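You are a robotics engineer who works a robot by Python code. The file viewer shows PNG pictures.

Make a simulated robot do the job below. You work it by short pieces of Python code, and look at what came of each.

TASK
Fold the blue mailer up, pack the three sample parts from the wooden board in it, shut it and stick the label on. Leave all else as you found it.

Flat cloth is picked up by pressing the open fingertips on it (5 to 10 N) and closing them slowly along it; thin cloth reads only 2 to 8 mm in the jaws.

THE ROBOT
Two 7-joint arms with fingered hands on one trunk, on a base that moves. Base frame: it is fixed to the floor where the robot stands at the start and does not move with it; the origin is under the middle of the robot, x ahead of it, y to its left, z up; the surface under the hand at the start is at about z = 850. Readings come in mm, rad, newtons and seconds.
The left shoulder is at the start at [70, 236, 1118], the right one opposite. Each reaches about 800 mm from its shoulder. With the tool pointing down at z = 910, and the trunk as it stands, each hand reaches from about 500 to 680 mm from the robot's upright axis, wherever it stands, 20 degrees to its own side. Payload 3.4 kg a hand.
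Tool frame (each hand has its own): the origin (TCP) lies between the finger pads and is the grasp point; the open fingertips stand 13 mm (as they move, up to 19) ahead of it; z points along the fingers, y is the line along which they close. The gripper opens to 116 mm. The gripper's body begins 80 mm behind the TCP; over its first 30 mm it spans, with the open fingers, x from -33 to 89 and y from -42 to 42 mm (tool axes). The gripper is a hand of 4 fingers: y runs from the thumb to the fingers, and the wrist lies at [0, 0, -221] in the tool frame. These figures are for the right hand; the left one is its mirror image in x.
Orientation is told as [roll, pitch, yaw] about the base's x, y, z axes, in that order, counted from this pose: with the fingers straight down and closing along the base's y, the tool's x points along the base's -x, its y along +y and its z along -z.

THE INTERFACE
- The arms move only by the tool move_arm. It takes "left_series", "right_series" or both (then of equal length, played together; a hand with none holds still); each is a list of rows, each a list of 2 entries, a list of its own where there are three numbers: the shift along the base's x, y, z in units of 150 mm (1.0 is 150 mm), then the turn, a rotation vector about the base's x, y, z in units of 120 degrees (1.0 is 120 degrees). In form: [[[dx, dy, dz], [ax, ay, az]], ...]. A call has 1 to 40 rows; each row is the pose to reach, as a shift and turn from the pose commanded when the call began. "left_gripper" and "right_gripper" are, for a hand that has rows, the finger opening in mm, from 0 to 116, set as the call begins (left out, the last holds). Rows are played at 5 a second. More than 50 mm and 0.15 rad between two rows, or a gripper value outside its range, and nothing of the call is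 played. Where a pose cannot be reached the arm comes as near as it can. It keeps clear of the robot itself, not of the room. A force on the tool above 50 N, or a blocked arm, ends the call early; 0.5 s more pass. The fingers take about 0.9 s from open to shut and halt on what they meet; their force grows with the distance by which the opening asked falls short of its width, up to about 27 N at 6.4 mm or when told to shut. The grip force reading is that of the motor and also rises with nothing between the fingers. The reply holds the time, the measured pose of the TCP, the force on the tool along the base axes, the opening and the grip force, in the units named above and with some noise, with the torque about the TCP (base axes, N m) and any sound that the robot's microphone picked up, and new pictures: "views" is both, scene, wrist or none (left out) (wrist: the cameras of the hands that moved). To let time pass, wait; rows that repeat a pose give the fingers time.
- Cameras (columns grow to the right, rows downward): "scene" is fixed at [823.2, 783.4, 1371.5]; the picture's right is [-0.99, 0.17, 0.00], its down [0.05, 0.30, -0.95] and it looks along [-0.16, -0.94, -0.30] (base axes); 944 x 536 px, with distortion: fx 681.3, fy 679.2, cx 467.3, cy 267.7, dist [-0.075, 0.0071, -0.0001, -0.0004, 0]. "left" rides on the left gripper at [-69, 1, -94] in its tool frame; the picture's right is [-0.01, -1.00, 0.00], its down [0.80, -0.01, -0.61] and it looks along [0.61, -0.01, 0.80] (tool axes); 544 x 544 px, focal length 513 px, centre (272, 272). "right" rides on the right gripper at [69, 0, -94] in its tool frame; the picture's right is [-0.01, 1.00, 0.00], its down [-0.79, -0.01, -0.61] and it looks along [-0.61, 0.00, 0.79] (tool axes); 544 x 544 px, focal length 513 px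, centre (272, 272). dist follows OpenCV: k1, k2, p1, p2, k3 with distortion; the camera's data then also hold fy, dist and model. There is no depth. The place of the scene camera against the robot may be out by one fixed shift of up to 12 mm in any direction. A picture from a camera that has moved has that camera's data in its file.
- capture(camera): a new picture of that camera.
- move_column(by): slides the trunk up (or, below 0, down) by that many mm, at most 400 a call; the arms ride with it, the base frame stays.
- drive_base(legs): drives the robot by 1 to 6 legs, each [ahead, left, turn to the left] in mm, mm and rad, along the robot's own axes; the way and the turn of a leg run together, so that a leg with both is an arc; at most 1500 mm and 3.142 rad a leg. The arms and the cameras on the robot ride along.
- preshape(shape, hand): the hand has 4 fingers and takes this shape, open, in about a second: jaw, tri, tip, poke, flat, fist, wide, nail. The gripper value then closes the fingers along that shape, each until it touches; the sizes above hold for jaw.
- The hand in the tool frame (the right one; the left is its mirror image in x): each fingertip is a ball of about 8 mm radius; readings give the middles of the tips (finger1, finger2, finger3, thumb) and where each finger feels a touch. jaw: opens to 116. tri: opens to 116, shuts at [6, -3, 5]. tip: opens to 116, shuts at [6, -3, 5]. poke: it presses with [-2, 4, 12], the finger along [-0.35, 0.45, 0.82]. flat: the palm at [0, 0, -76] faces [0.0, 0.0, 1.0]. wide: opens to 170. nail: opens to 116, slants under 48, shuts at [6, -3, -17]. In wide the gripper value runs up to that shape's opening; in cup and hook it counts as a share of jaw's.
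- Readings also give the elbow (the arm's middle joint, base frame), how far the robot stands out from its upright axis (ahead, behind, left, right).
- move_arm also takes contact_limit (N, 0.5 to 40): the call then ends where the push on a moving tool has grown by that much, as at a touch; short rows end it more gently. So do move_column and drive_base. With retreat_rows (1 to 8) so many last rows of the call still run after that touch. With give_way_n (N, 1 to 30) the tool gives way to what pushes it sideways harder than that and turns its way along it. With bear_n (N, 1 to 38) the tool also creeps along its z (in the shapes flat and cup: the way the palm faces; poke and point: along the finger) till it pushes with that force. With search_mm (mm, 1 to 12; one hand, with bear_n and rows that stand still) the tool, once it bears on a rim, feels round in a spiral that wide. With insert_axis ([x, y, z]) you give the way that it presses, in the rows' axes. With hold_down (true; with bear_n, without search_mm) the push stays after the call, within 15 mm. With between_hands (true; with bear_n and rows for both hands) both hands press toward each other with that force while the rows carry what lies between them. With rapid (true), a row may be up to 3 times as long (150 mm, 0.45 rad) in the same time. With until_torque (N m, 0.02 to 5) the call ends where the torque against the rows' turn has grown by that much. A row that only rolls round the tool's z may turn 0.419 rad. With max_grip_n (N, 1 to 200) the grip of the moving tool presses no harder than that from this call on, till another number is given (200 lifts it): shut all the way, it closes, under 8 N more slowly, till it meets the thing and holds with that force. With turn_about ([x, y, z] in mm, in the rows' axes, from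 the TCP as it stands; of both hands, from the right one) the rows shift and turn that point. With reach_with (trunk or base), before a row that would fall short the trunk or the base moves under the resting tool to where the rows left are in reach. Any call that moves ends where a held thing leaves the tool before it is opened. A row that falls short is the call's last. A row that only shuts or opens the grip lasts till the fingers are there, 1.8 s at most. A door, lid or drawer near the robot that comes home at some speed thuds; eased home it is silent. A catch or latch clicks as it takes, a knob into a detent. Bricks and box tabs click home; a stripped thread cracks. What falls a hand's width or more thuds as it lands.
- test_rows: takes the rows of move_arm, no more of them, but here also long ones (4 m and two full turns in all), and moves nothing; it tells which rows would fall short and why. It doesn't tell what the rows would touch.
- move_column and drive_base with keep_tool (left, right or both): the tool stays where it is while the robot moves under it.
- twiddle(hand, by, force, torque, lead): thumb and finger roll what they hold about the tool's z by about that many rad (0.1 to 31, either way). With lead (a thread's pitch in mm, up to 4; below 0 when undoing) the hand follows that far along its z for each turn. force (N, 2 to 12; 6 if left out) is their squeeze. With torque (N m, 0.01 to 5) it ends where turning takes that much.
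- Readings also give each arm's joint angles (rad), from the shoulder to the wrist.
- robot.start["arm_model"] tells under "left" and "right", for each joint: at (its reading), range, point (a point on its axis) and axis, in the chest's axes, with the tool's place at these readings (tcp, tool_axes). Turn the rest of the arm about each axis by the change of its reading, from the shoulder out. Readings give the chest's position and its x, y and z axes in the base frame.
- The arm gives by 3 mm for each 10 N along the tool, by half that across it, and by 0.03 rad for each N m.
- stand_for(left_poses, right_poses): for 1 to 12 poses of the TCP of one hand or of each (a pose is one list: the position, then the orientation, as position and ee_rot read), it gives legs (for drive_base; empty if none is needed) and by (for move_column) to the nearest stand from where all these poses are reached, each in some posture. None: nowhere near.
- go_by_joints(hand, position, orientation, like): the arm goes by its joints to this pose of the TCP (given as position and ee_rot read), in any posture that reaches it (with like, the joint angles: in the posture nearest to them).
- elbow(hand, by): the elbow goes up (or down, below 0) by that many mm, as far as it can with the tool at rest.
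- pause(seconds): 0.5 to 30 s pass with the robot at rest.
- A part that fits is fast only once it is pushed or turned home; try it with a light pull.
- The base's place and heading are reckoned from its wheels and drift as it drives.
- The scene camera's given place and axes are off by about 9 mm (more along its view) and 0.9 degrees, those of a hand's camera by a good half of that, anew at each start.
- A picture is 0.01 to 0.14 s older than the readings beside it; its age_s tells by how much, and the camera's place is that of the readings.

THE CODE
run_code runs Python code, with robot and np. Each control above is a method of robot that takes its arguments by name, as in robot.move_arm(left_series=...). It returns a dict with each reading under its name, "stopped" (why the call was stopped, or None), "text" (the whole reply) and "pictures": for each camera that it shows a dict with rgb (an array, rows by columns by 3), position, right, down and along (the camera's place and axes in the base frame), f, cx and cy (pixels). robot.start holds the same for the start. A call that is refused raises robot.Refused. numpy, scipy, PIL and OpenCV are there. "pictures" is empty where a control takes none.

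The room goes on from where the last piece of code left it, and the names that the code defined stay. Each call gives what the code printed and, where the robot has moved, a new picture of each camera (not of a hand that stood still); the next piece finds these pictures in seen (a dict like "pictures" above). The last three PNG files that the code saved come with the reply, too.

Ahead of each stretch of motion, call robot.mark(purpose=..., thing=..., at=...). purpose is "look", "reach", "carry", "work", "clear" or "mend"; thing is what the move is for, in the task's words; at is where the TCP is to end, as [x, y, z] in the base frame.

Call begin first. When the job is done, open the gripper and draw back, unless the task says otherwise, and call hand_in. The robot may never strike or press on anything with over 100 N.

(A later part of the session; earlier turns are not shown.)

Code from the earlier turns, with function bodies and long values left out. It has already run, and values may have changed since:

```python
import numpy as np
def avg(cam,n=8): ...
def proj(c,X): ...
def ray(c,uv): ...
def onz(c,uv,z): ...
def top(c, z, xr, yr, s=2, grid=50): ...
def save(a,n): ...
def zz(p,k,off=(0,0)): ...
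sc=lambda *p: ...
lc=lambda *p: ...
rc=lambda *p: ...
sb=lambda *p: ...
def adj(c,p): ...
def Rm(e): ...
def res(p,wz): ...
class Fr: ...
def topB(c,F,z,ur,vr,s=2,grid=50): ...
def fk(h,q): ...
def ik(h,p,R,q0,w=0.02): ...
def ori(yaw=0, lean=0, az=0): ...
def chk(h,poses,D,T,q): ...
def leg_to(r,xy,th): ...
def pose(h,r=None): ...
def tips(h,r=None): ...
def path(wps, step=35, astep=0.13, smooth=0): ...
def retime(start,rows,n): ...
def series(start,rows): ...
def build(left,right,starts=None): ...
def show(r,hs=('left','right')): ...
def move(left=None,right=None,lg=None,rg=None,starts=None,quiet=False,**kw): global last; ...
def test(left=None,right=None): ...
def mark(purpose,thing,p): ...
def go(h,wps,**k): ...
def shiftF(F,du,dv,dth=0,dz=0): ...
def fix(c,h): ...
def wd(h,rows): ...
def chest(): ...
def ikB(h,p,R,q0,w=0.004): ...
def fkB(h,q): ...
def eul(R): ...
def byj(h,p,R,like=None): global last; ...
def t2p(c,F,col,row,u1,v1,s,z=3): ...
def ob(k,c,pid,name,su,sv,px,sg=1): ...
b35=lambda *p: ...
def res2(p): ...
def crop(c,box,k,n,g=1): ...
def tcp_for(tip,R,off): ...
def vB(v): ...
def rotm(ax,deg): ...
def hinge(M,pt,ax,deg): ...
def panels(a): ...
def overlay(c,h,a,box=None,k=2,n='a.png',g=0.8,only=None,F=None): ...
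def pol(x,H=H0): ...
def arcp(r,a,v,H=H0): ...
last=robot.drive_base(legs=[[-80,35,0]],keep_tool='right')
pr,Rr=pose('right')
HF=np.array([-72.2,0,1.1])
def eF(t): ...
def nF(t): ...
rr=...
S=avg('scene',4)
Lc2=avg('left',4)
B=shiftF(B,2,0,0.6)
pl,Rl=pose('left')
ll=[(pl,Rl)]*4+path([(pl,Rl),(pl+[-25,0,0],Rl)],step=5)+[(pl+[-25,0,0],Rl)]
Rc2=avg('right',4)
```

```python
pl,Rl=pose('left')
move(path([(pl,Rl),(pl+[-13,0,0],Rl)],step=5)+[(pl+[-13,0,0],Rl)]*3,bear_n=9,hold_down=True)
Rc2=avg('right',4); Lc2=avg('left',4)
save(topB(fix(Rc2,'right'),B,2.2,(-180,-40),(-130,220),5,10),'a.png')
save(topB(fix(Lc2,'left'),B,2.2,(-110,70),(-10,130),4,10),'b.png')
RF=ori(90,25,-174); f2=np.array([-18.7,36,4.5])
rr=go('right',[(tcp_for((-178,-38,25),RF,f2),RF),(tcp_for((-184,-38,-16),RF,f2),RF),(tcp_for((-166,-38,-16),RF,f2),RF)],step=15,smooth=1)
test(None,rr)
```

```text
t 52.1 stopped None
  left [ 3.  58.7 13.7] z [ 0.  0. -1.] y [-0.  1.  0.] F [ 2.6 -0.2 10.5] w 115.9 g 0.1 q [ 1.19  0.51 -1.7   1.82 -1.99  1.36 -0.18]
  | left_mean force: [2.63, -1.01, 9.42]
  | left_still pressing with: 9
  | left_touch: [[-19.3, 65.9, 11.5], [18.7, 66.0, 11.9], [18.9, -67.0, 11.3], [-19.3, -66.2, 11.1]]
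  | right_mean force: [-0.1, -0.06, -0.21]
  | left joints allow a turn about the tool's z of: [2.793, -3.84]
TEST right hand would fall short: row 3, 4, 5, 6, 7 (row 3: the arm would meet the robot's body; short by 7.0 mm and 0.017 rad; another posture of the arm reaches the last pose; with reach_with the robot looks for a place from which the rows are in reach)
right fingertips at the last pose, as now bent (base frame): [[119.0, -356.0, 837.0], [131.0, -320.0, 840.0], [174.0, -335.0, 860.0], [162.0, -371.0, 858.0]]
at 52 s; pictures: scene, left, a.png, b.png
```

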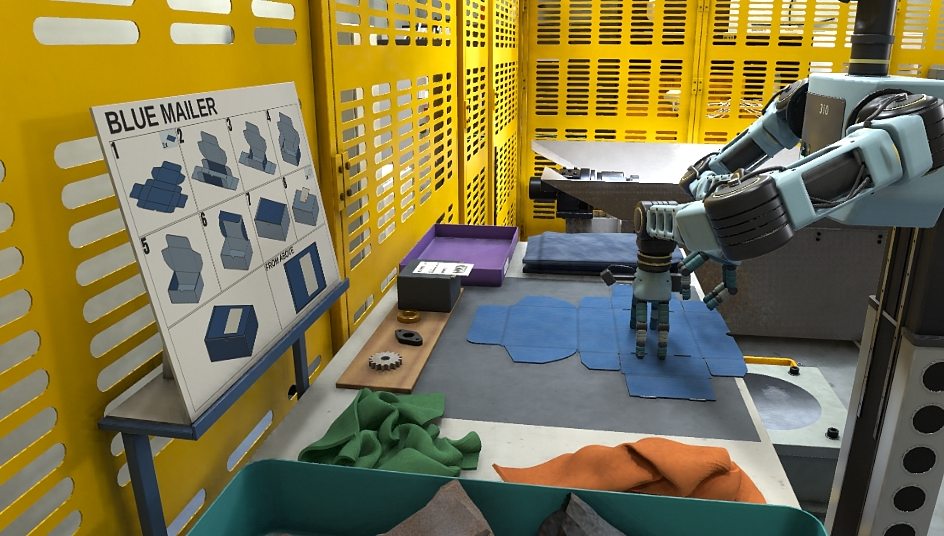

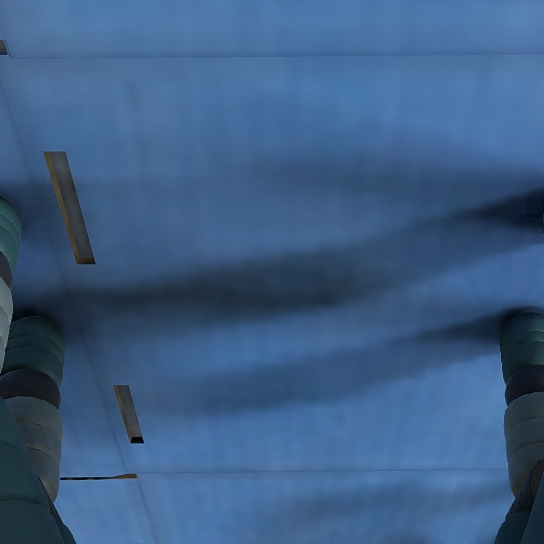

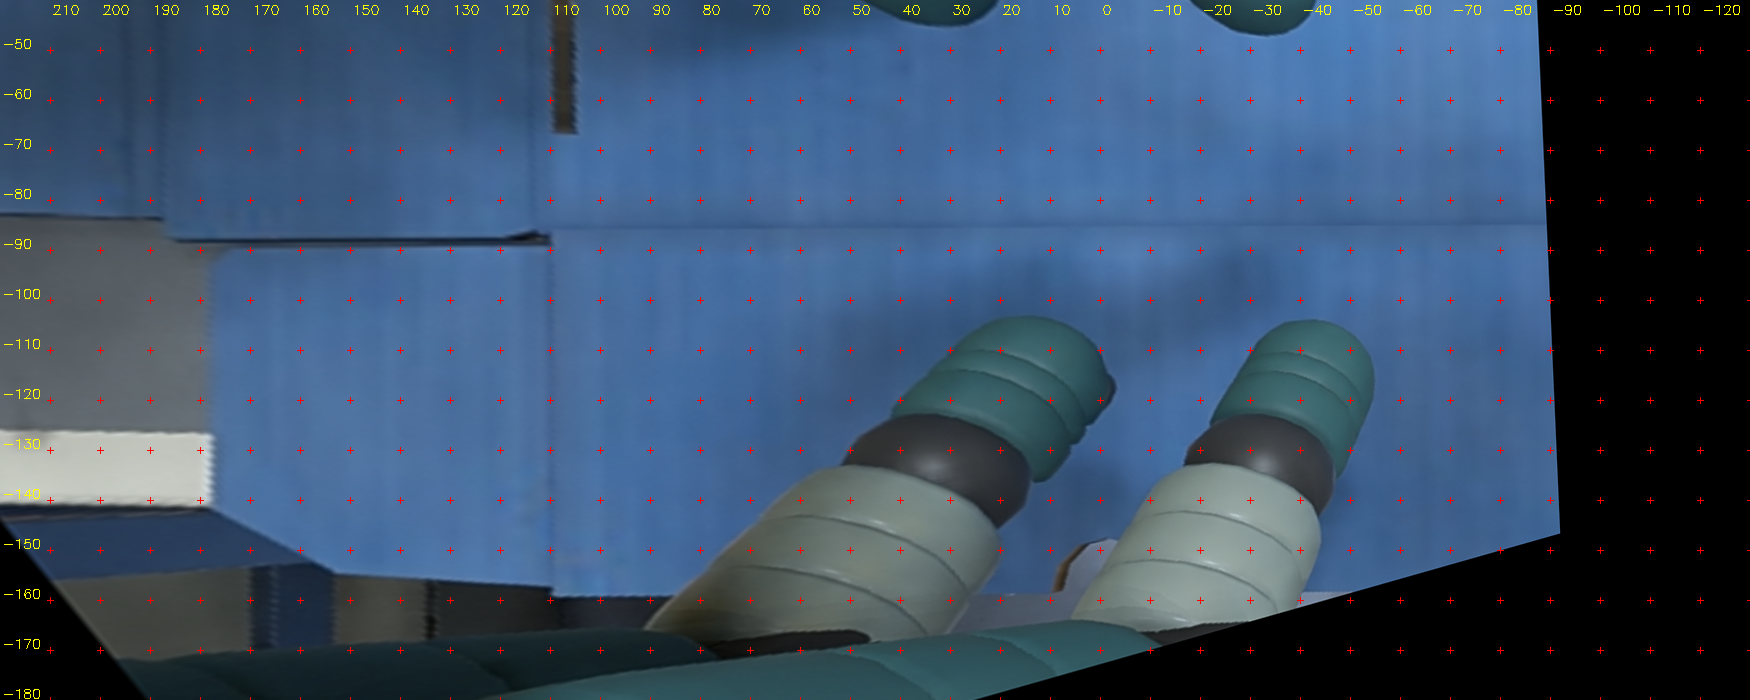

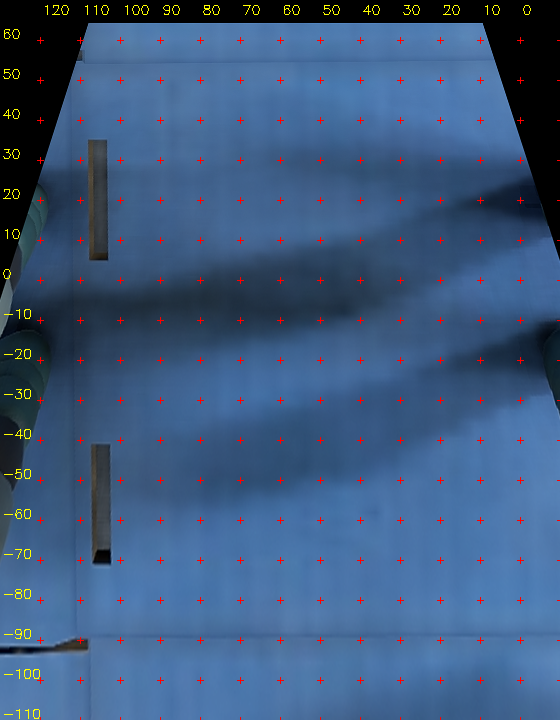

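```python
B=shiftF(B,-17,-0.5,0.2)
RF=ori(90,23,-170); f2=np.array([-18.7,36,4.5])
rr=go('right',[(tcp_for((-150,-38,28),RF,f2),RF),(tcp_for((-156,-38,5),RF,f2),RF),(tcp_for((-155,-38,-12),RF,f2),RF),(tcp_for((-142,-38,-13),RF,f2),RF)],step=10)
t=robot.test_rows(**build(None,rr)); print(t['text'])
if 'fall short' not in t['text']:
    mark('reach','blue mailer (front wall)',rr[-1][0])
    move(None,rr,rg=56); print(tips('right').round(1))
```

```text
right hand would fall short: row 5, 6, 7 (row 5: the arm would meet the robot's body; short by 7.0 mm and 0.0 rad; another posture of the arm reaches the last pose; with reach_with the robot looks for a place from which the rows are in reach)
right fingertips at the last pose, as now bent (base frame): [[126.0, -360.0, 839.0], [137.0, -324.0, 842.0], [181.0, -339.0, 861.0], [170.0, -375.0, 858.0]]
at 52 s; pictures: scene
```

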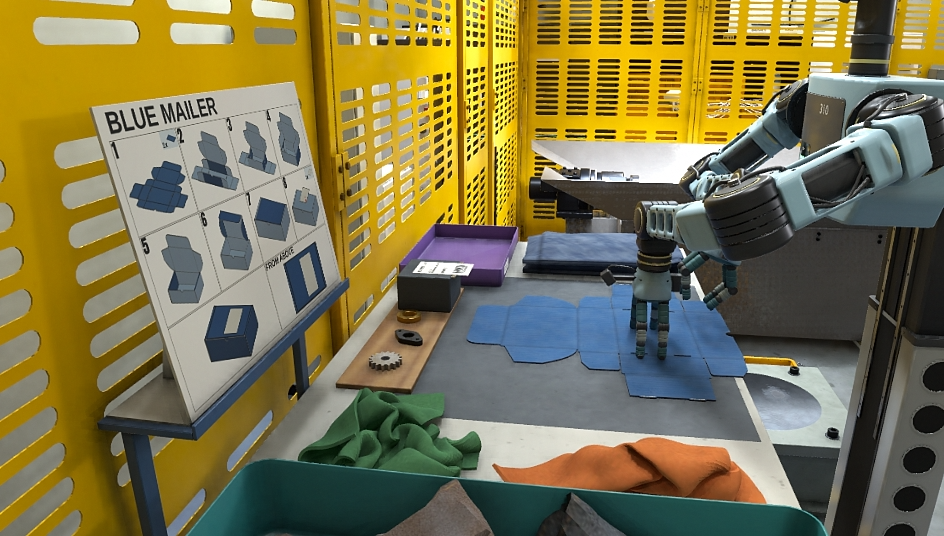

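```python
for lean,v in((21,-50),(22,-62),(20,-50),(20,-62)):
    RF=ori(90,lean,-170)
    rr=go('right',[(tcp_for((-148,v,28),RF,f2),RF),(tcp_for((-155,v,5),RF,f2),RF),(tcp_for((-154,v,-11),RF,f2),RF),(tcp_for((-143,v,-11),RF,f2),RF)],step=10)
    t=robot.test_rows(**build(None,rr)); print(lean,v,t['text'][:160])
```

```text
21 -50 every row is in reach
right fingertips at the last pose, as now bent (base frame): [[121.0, -371.0, 841.0], [133.0, -335.0, 844.0], [177.0, -350.0, 861.0], [165
22 -62 every row is in reach
right fingertips at the last pose, as now bent (base frame): [[117.0, -382.0, 841.0], [129.0, -346.0, 844.0], [173.0, -361.0, 862.0], [161
20 -50 every row is in reach
right fingertips at the last pose, as now bent (base frame): [[121.0, -371.0, 841.0], [133.0, -335.0, 844.0], [177.0, -350.0, 860.0], [166
20 -62 every row is in reach
right fingertips at the last pose, as now bent (base frame): [[117.0, -382.0, 841.0], [129.0, -346.0, 844.0], [174.0, -362.0, 860.0], [162
at 52 s; pictures: scene
```

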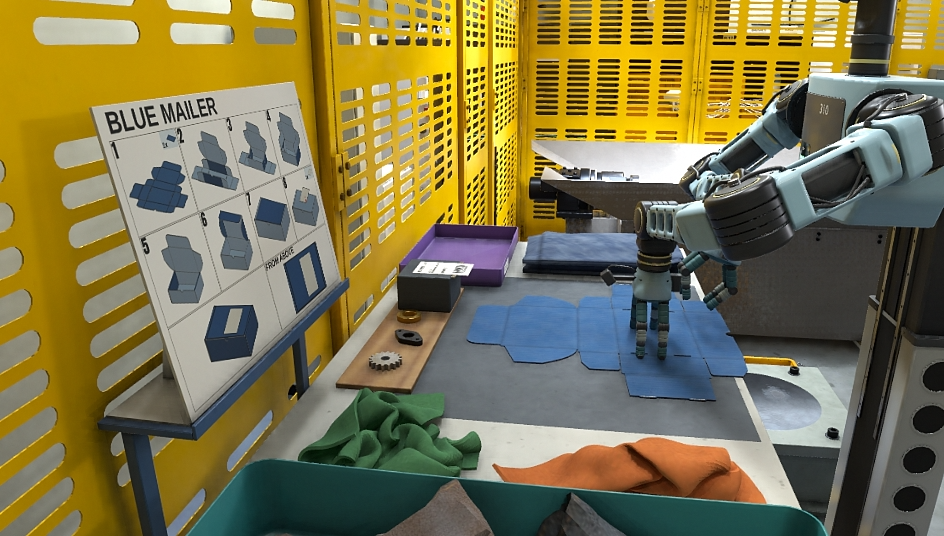

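```python
RF=ori(90,22,-172); v=-52
rr=go('right',[(tcp_for((-148,v,28),RF,f2),RF),(tcp_for((-156,v,5),RF,f2),RF),(tcp_for((-155,v,-12),RF,f2),RF),(tcp_for((-144,v,-12),RF,f2),RF)],step=9)
t=robot.test_rows(**build(None,rr)); print(t['text'][:200])
if 'fall short' not in t['text']:
    mark('reach','blue mailer (front wall)',rr[-1][0])
    move(None,rr,rg=56); print(tips('right').round(1))
```

```text
every row is in reach
right fingertips at the last pose, as now bent (base frame): [[120.0, -372.0, 840.0], [131.0, -336.0, 843.0], [175.0, -352.0, 861.0], [163.0, -388.0, 859.0]]
t 54.8 stopped None
  right [-112.7  -70.4    5. ] z [ 0.36  0.05 -0.93] y [-0.93  0.01 -0.36] F [ 0.3 -0.1 -0.8] w 55.2 g 0.1 q [ 0.65  0.68 -1.71  2.37  0.18 -1.61 -1.45]
  | left_still pressing with: 9
  | left_touch: [[-18.3, 66.3, 11.0], [19.3, 65.4, 11.5], [19.2, -66.5, 10.9], [-20.0, -66.1, 10.5]]
  | right joints allow a turn about the tool's z of: [5.236, -2.618]
[[-144.3  -89.1  -13.9]
 [-145.7  -51.3  -10.5]
 [ -77.8  -51.2   14.9]
 [ -77.7  -89.5   12.5]]
at 55 s; pictures: scene, right
```

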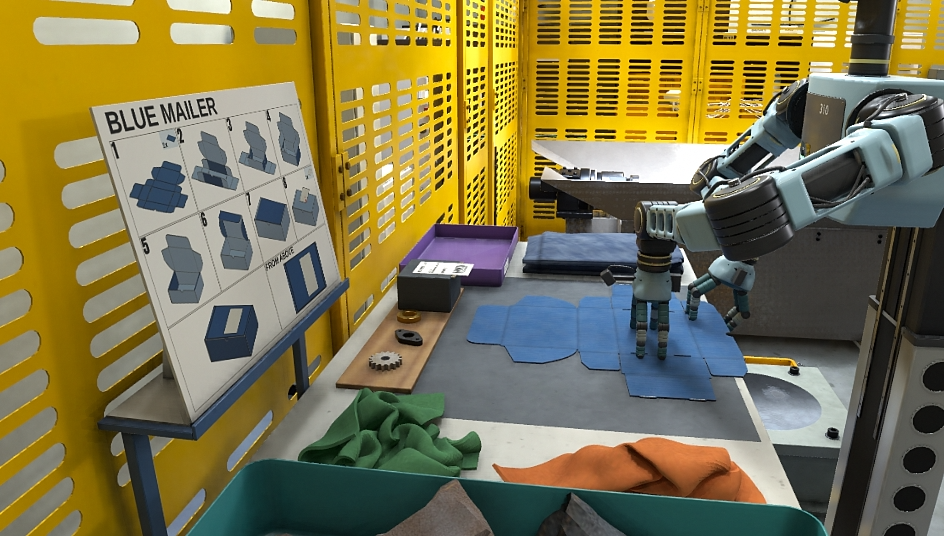

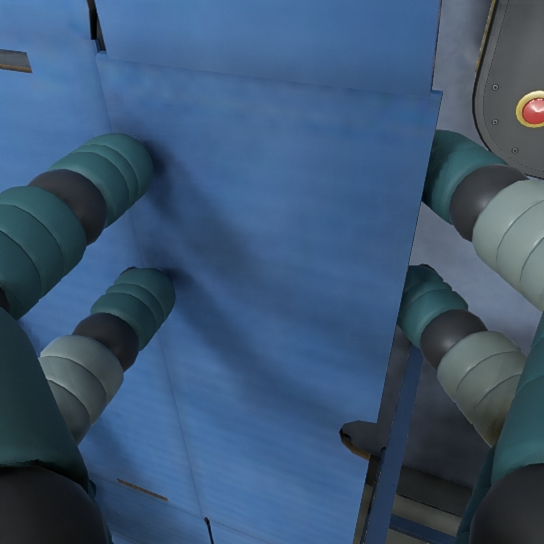

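```python
def hookF(t):
    if t<=45: return HF+71.7*eF(t)+np.array([-0.5,0,-11.6])
    r=63.7-(t-45)*0.16
    return HF+max(r,52)*eF(t)+9.0*nF(t)
rr=[]
for t in list(range(0,111,7))+[112]:
    R=ori(90,22*np.clip((112-t)/67,0,1),-172); rr.append((tcp_for(hookF(t)+[0,-51,0],R,f2),R))
t=robot.test_rows(**build(None,rr)); print(t['text'][:200])
if 'fall short' not in t['text']:
    mark('work','blue mailer (raise front wall)',rr[-1][0])
    move(None,rr+[rr[-1]]*2); print(tips('right').round(1))
    S=avg('scene',4); overlay(S,'scene',{'front':112},(560,240,800,410),6,'b.png')
```

```text
every row is in reach
right fingertips at the last pose, as now bent (base frame): [[189.0, -396.0, 903.0], [201.0, -360.0, 904.0], [269.0, -383.0, 904.0], [257.0, -419.0, 904.0]]
t 59.0 stopped None
  right [-25.8 -69.4  59. ] z [ 0.01 -0.   -1.  ] y [-1.   -0.01 -0.01] F [-4.2 -0.7  2.2] w 55.9 g 0.1 q [ 0.85  0.57 -1.3   2.08  0.97 -1.72 -1.78]
  | left_mean force: [2.0, -0.36, 9.15]
  | left_still pressing with: 9
  | left_touch: [[-19.6, 66.0, 11.2], [19.1, 65.3, 11.0], [18.9, -65.7, 10.6], [-18.7, -65.9, 11.3]]
  | right_mean force: [-4.03, 0.73, 1.98]
  | right_touch: [-, [-18.8, 31.0, 5.3], -, -]
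  | right joints allow a turn about the tool's z of: [5.061, -1.396]
[[-61.8 -89.   53.8]
 [-63.2 -50.8  54.4]
 [ 10.  -50.   54.7]
 [  9.8 -88.3  54.4]]
at 59 s; pictures: scene, right, b.png
```

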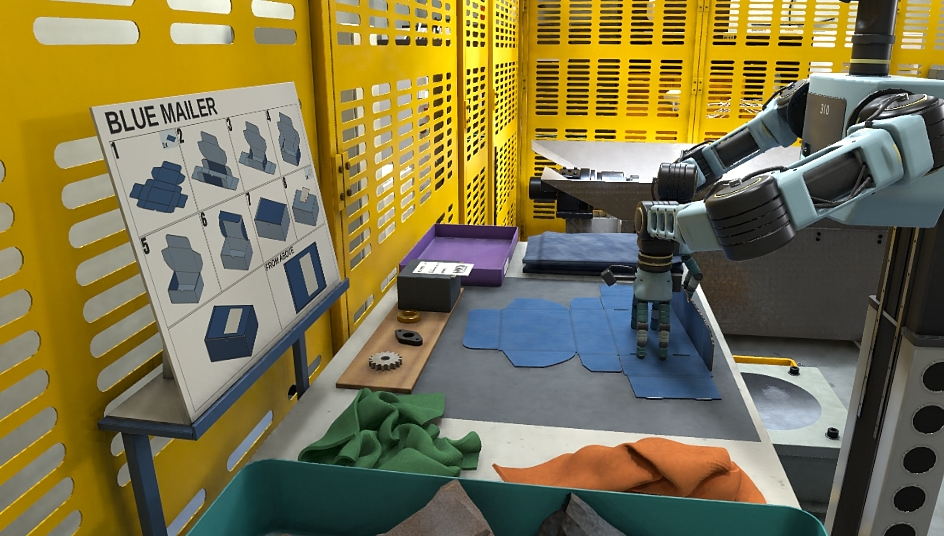

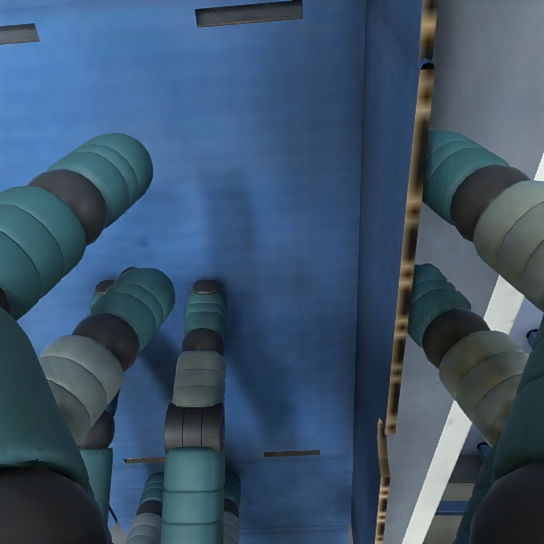

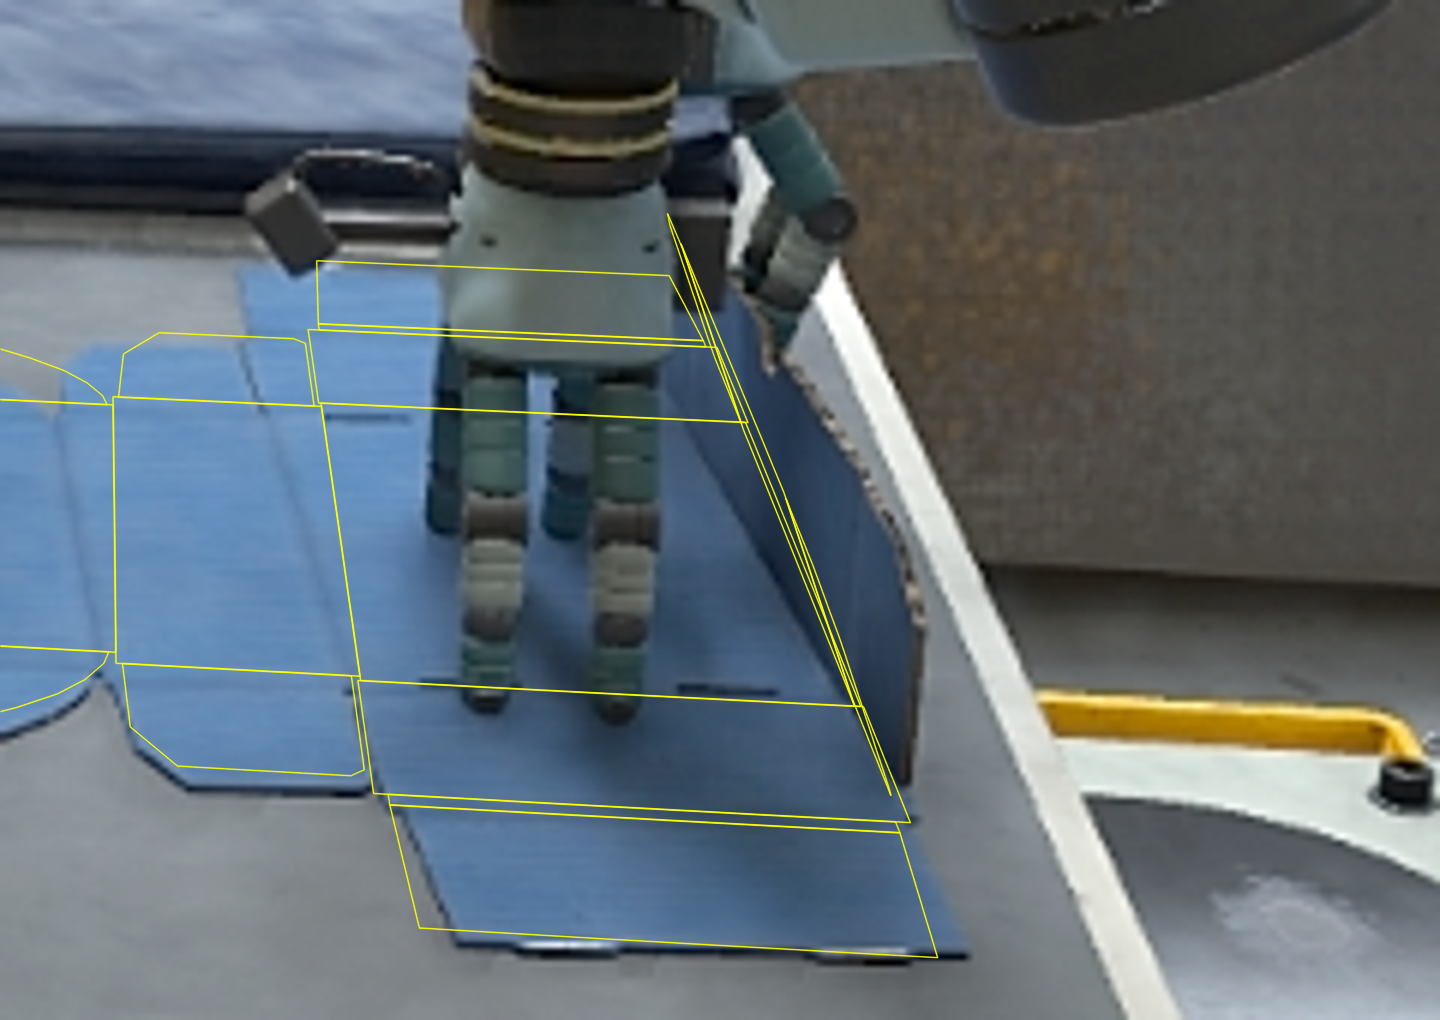

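```python
Rc2=avg('right',4); Lc2=avg('left',4)
save(topB(fix(Rc2,'right'),B,2.2,(-100,70),(-140,140),4,10),'a.png')
save(topB(fix(Lc2,'left'),B,2.2,(-110,110),(-30,140),4,10),'b.png')
save(topB(fix(S,'scene'),B,2.2,(-160,400),(-300,300),2,50),'c.png')
```

```text
at 59 s; pictures: a.png, b.png, c.png
```

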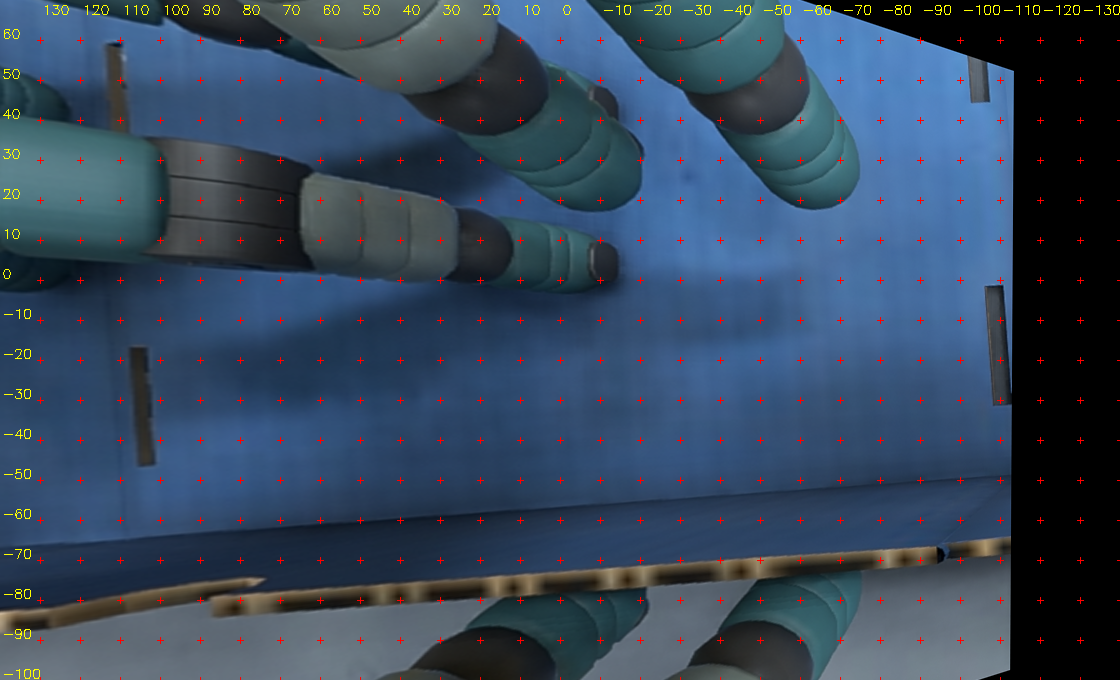

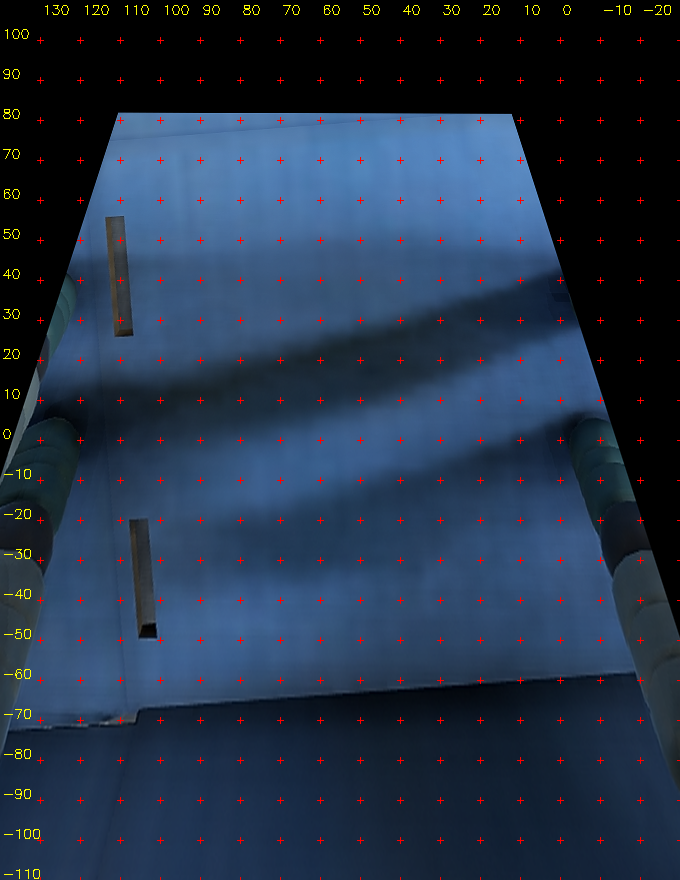

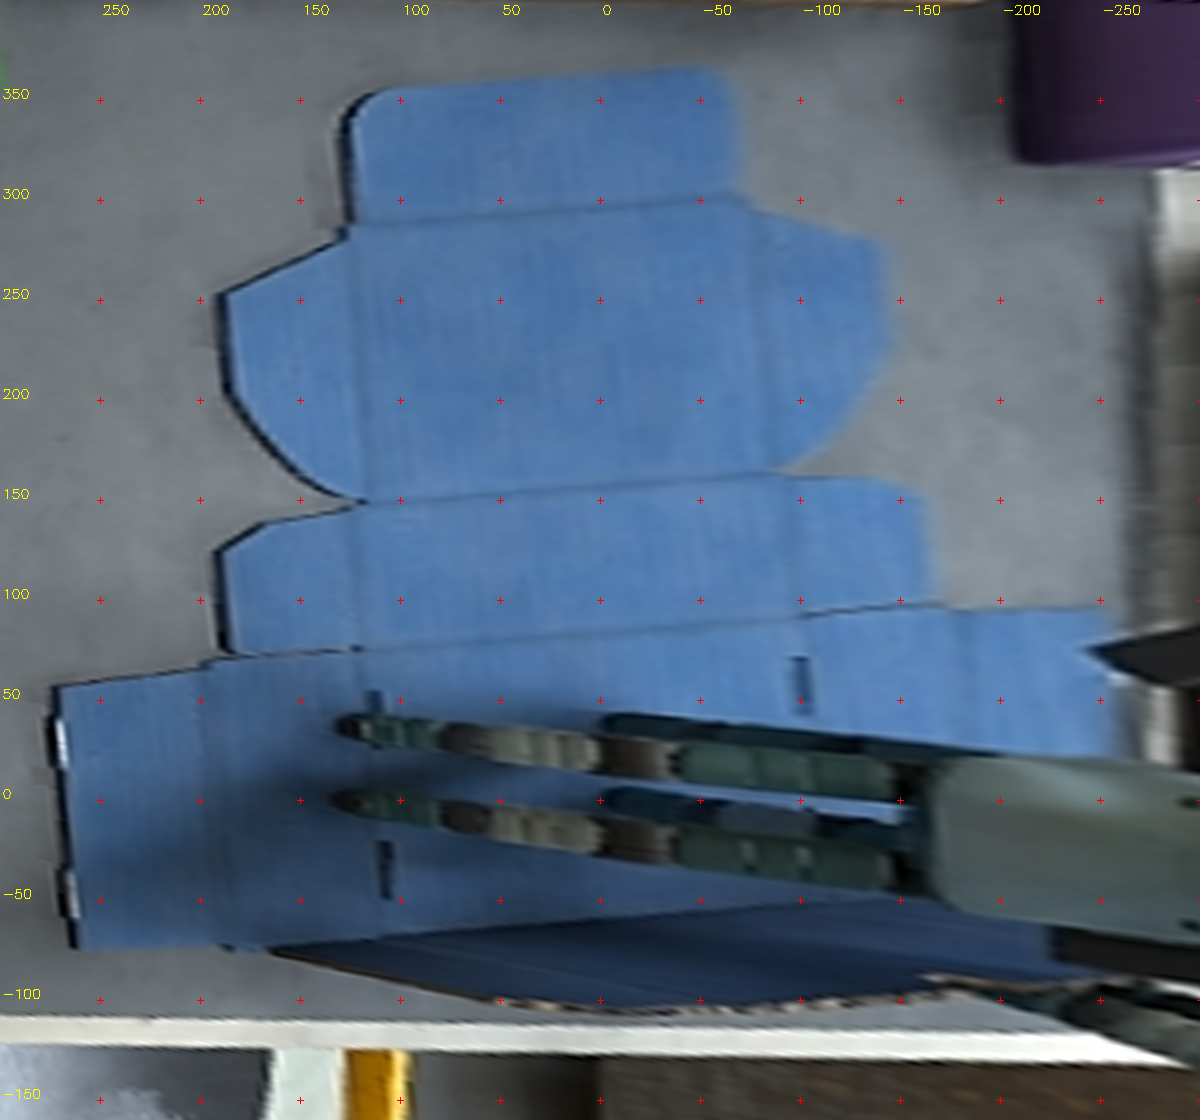

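```python
B=shiftF(B,11.5,1,4.2)
mark('reach','blue mailer (front wall)',(-80,-58,55))
move(None,go('right',[((-84,-58,54),ori(90))],step=12))
print(tips('right').round(1))
Rc2=avg('right',4); overlay(Rc2,'right',{'front':75},None,2,'a.png',only=['base','front','earFR','earFL'])
S=avg('scene',4); overlay(S,'scene',{'front':75},(560,240,800,410),6,'b.png')
```

```text
t 60.4 stopped None
  right [-83.5 -58.3  53.2] z [ 0.  0. -1.] y [-1.    0.01  0.  ] F [-0.6 -0.2 -0.6] w 54.8 g 0.1 q [ 0.81  0.58 -1.35  2.19  0.92 -1.73 -1.74]
  | left_still pressing with: 9
  | left_touch: [[-19.1, 65.9, 11.0], [19.3, 66.7, 10.9], [19.5, -66.1, 11.1], [-18.0, -65.9, 10.4]]
  | right_touch: [-, [-18.7, 29.6, -8.1], -, -]
  | right joints allow a turn about the tool's z of: [5.061, -1.396]
[[-119.8  -77.3   48.1]
 [-116.9  -39.3   49.4]
 [ -47.4  -39.4   48.8]
 [ -48.2  -77.7   48.3]]
at 61 s; pictures: scene, right, a.png, b.png
```

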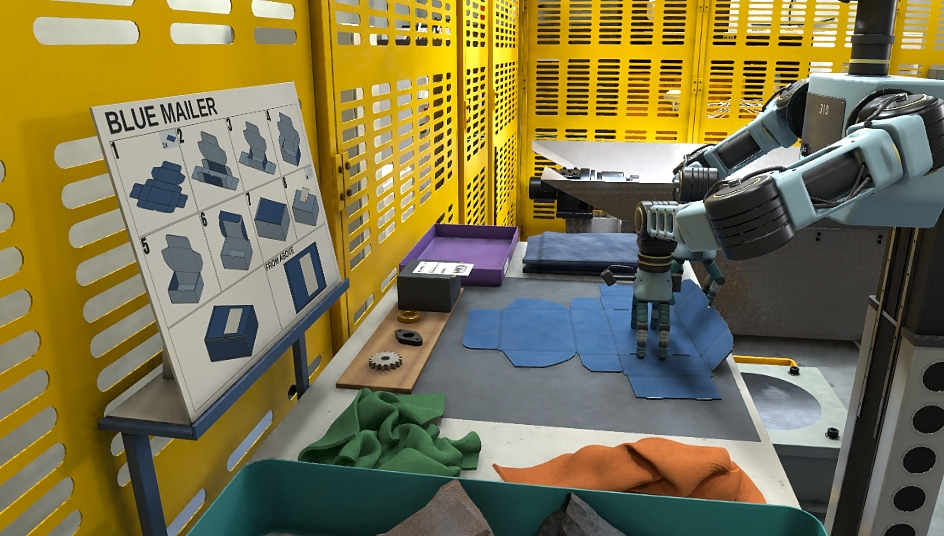

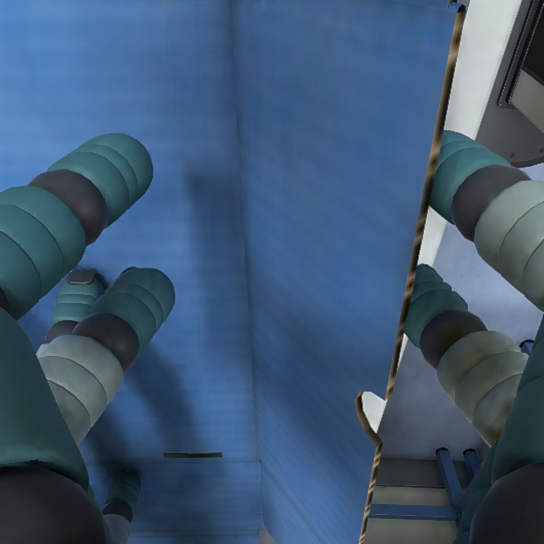

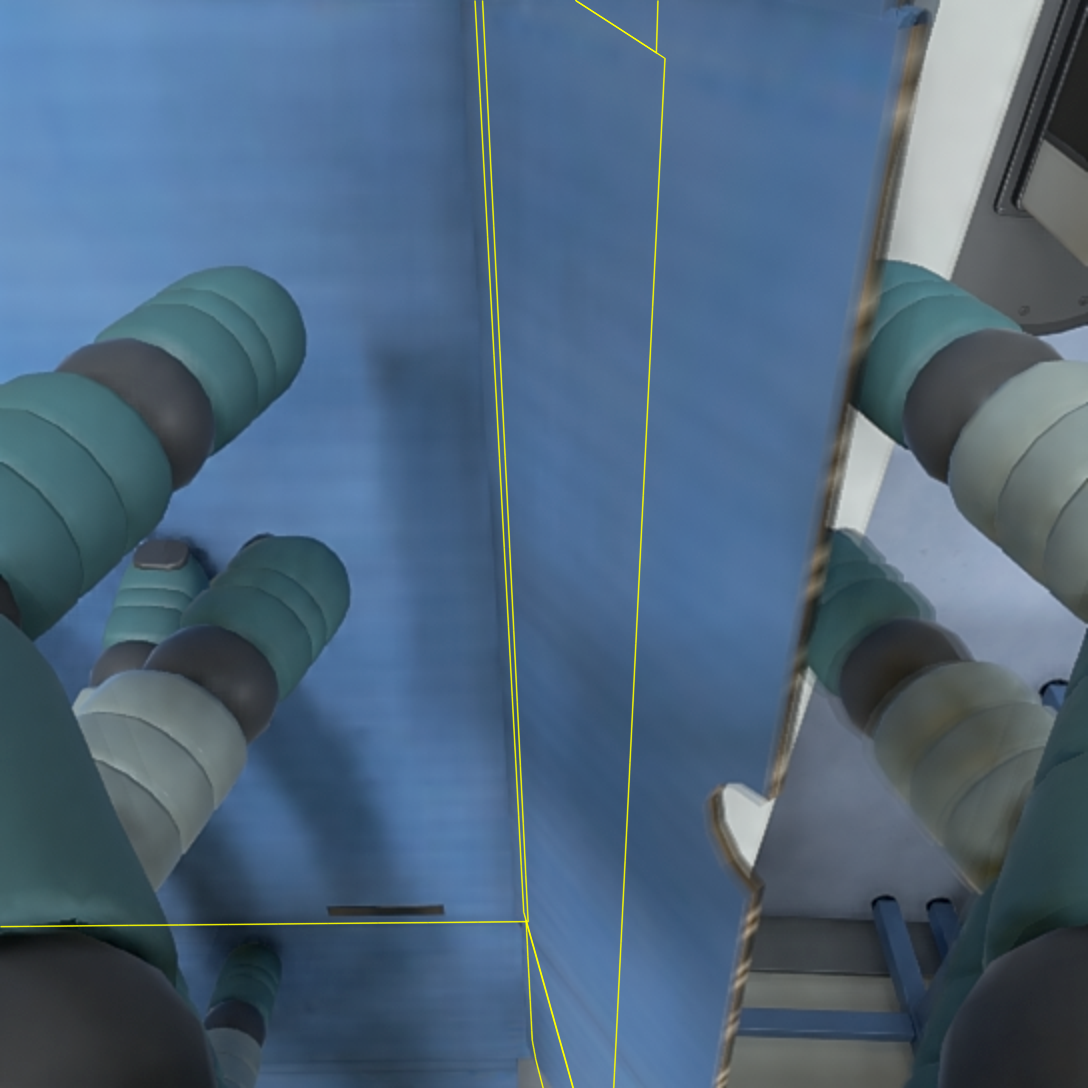

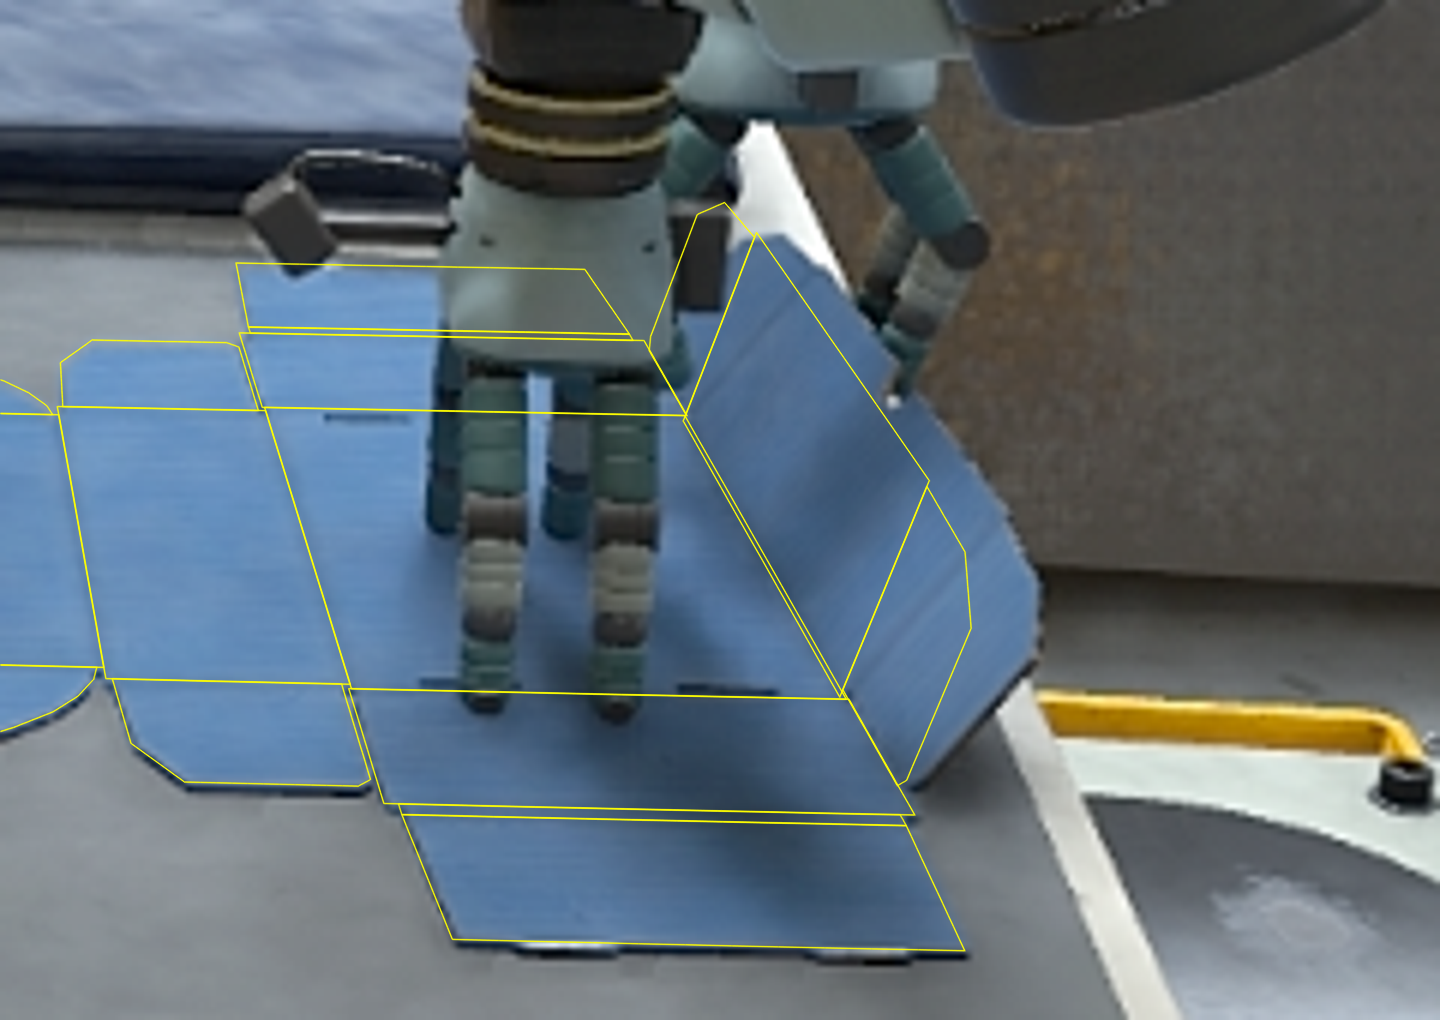

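```python
move([pose('left')]*5,bear_n=22,hold_down=True,quiet=True); print(last['left_contact_force'])
def wallF(t,r=55,v=-39): return (tcp_for(HF+r*eF(t)+9.0*nF(t)+[0,v,0],ori(90),f2),ori(90))
def angF():
    c=tips('right')[:2].mean(0)-HF; return np.degrees(np.arctan2(c[2],-c[0])+np.arcsin(9/np.hypot(c[0],c[2])))
def mf(h): return (np.array(last.get(h+'_mean force',last[h+'_contact_force']))@B.R).round(1)
mark('work','blue mailer (crease front wall)',wallF(120)[0])
move(None,[wallF(66,60),wallF(74,57),wallF(82),wallF(82),wallF(82)],quiet=True); print(angF(),mf('right'))
for t in (92,100,108):
    move(None,[wallF(t-4),wallF(t),wallF(t),wallF(t)],quiet=True,contact_limit=5); print(t,angF(),mf('right'),last['stopped'],last.get('right_touch'))
    if abs(mf('right')[0])>6.5 or last['stopped']: break
Rc2=avg('right',3); overlay(Rc2,'right',{'front':angF()},None,2,'a.png',only=['base','front','earFR','earFL'])
```

```text
[0.9, 1.0, 22.6]
80.99214433361176 [-2.9 -0.6  0.9]
92 91.21696745026703 [-3.6 -0.6  0.3] None [[19.4, 29.7, 5.7], [-18.9, 30.1, 5.2], None, None]
100 99.8869663746429 [-3.4 -1.6 -0.6] None [[19.3, 30.5, 6.7], [-19.3, 29.6, 6.2], None, None]
108 108.78196223794875 [-3.9 -0.3 -0.8] None [[18.5, 29.8, 5.9], [-18.5, 29.3, 5.6], None, None]
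at 68 s; pictures: scene, right, a.png
```

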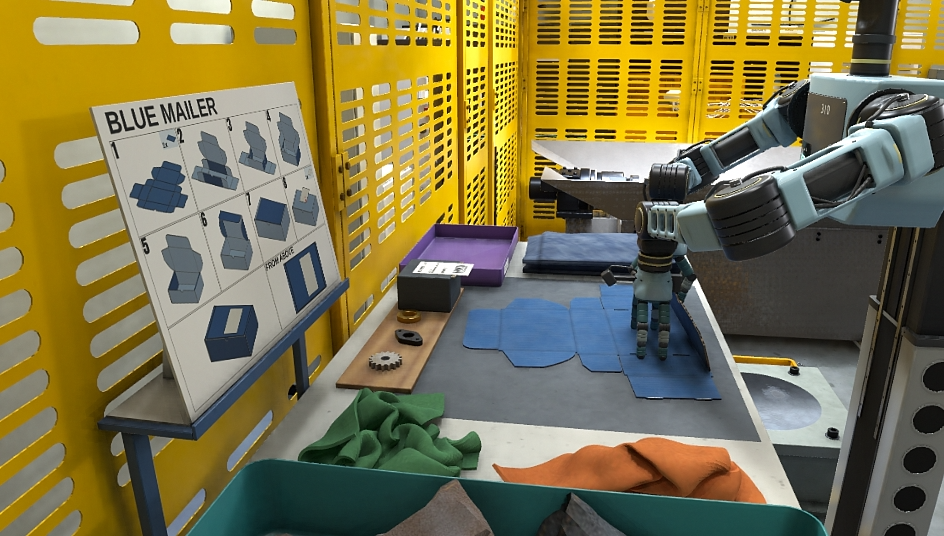

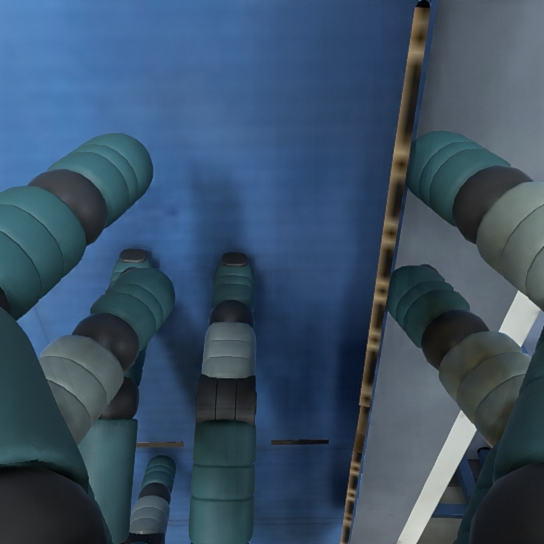

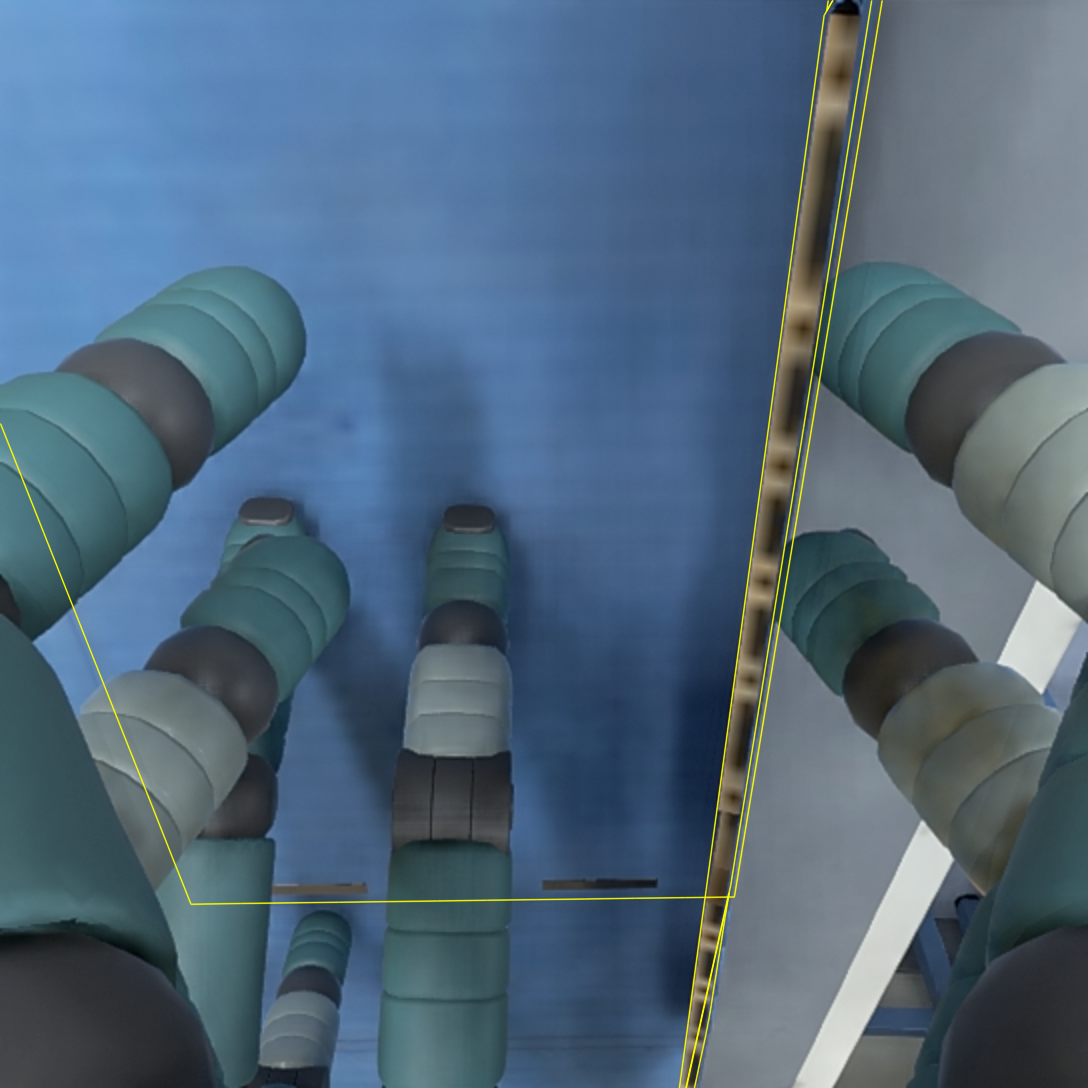

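```python
print(tips('left').round(1))
move(None,[wallF(t) for t in(114,120,126,131,134,134,134,134)],quiet=True); print(angF(),mf('right'),last['stopped'],last.get('right_touch'))
Rc2=avg('right',3); overlay(Rc2,'right',{'front':angF()},None,1.5,'a.png',only=['base','front','earFR','earFL'])
rr=[wallF(t) for t in(122,110,98,88)]+[(np.array([-74,-52,54.]),ori(90))]*2
move(None,rr); 
Rc2=avg('right',3); overlay(Rc2,'right',{'front':90},None,1.5,'b.png',only=['base','front','earFR','earFL'])
```

```text
[[ 36.6 121.1   7.4]
 [ -0.9 124.2   8.5]
 [-10.2  -8.3   8.4]
 [ 27.8 -11.3   8.5]]
135.13995013771637 [-3.7  0.1  1. ] None [[19.1, 30.5, 10.2], [-19.8, 31.7, 8.8], None, None]
t 72.2 stopped None
  right [-74.4 -52.7  52.6] z [-0.  0. -1.] y [-1.    0.01  0.  ] F [ 0.5 -0.2  1.2] w 55.6 g 0.0 q [ 0.82  0.55 -1.35  2.14  0.94 -1.73 -1.76]
  | left_still pressing with: 22
  | left_touch: [[-19.0, 65.7, 10.1], [19.0, 66.5, 9.9], [19.3, -66.0, 9.2], [-18.6, -66.3, 9.9]]
  | right joints allow a turn about the tool's z of: [5.061, -1.396]
at 72 s; pictures: scene, right, a.png, b.png
```

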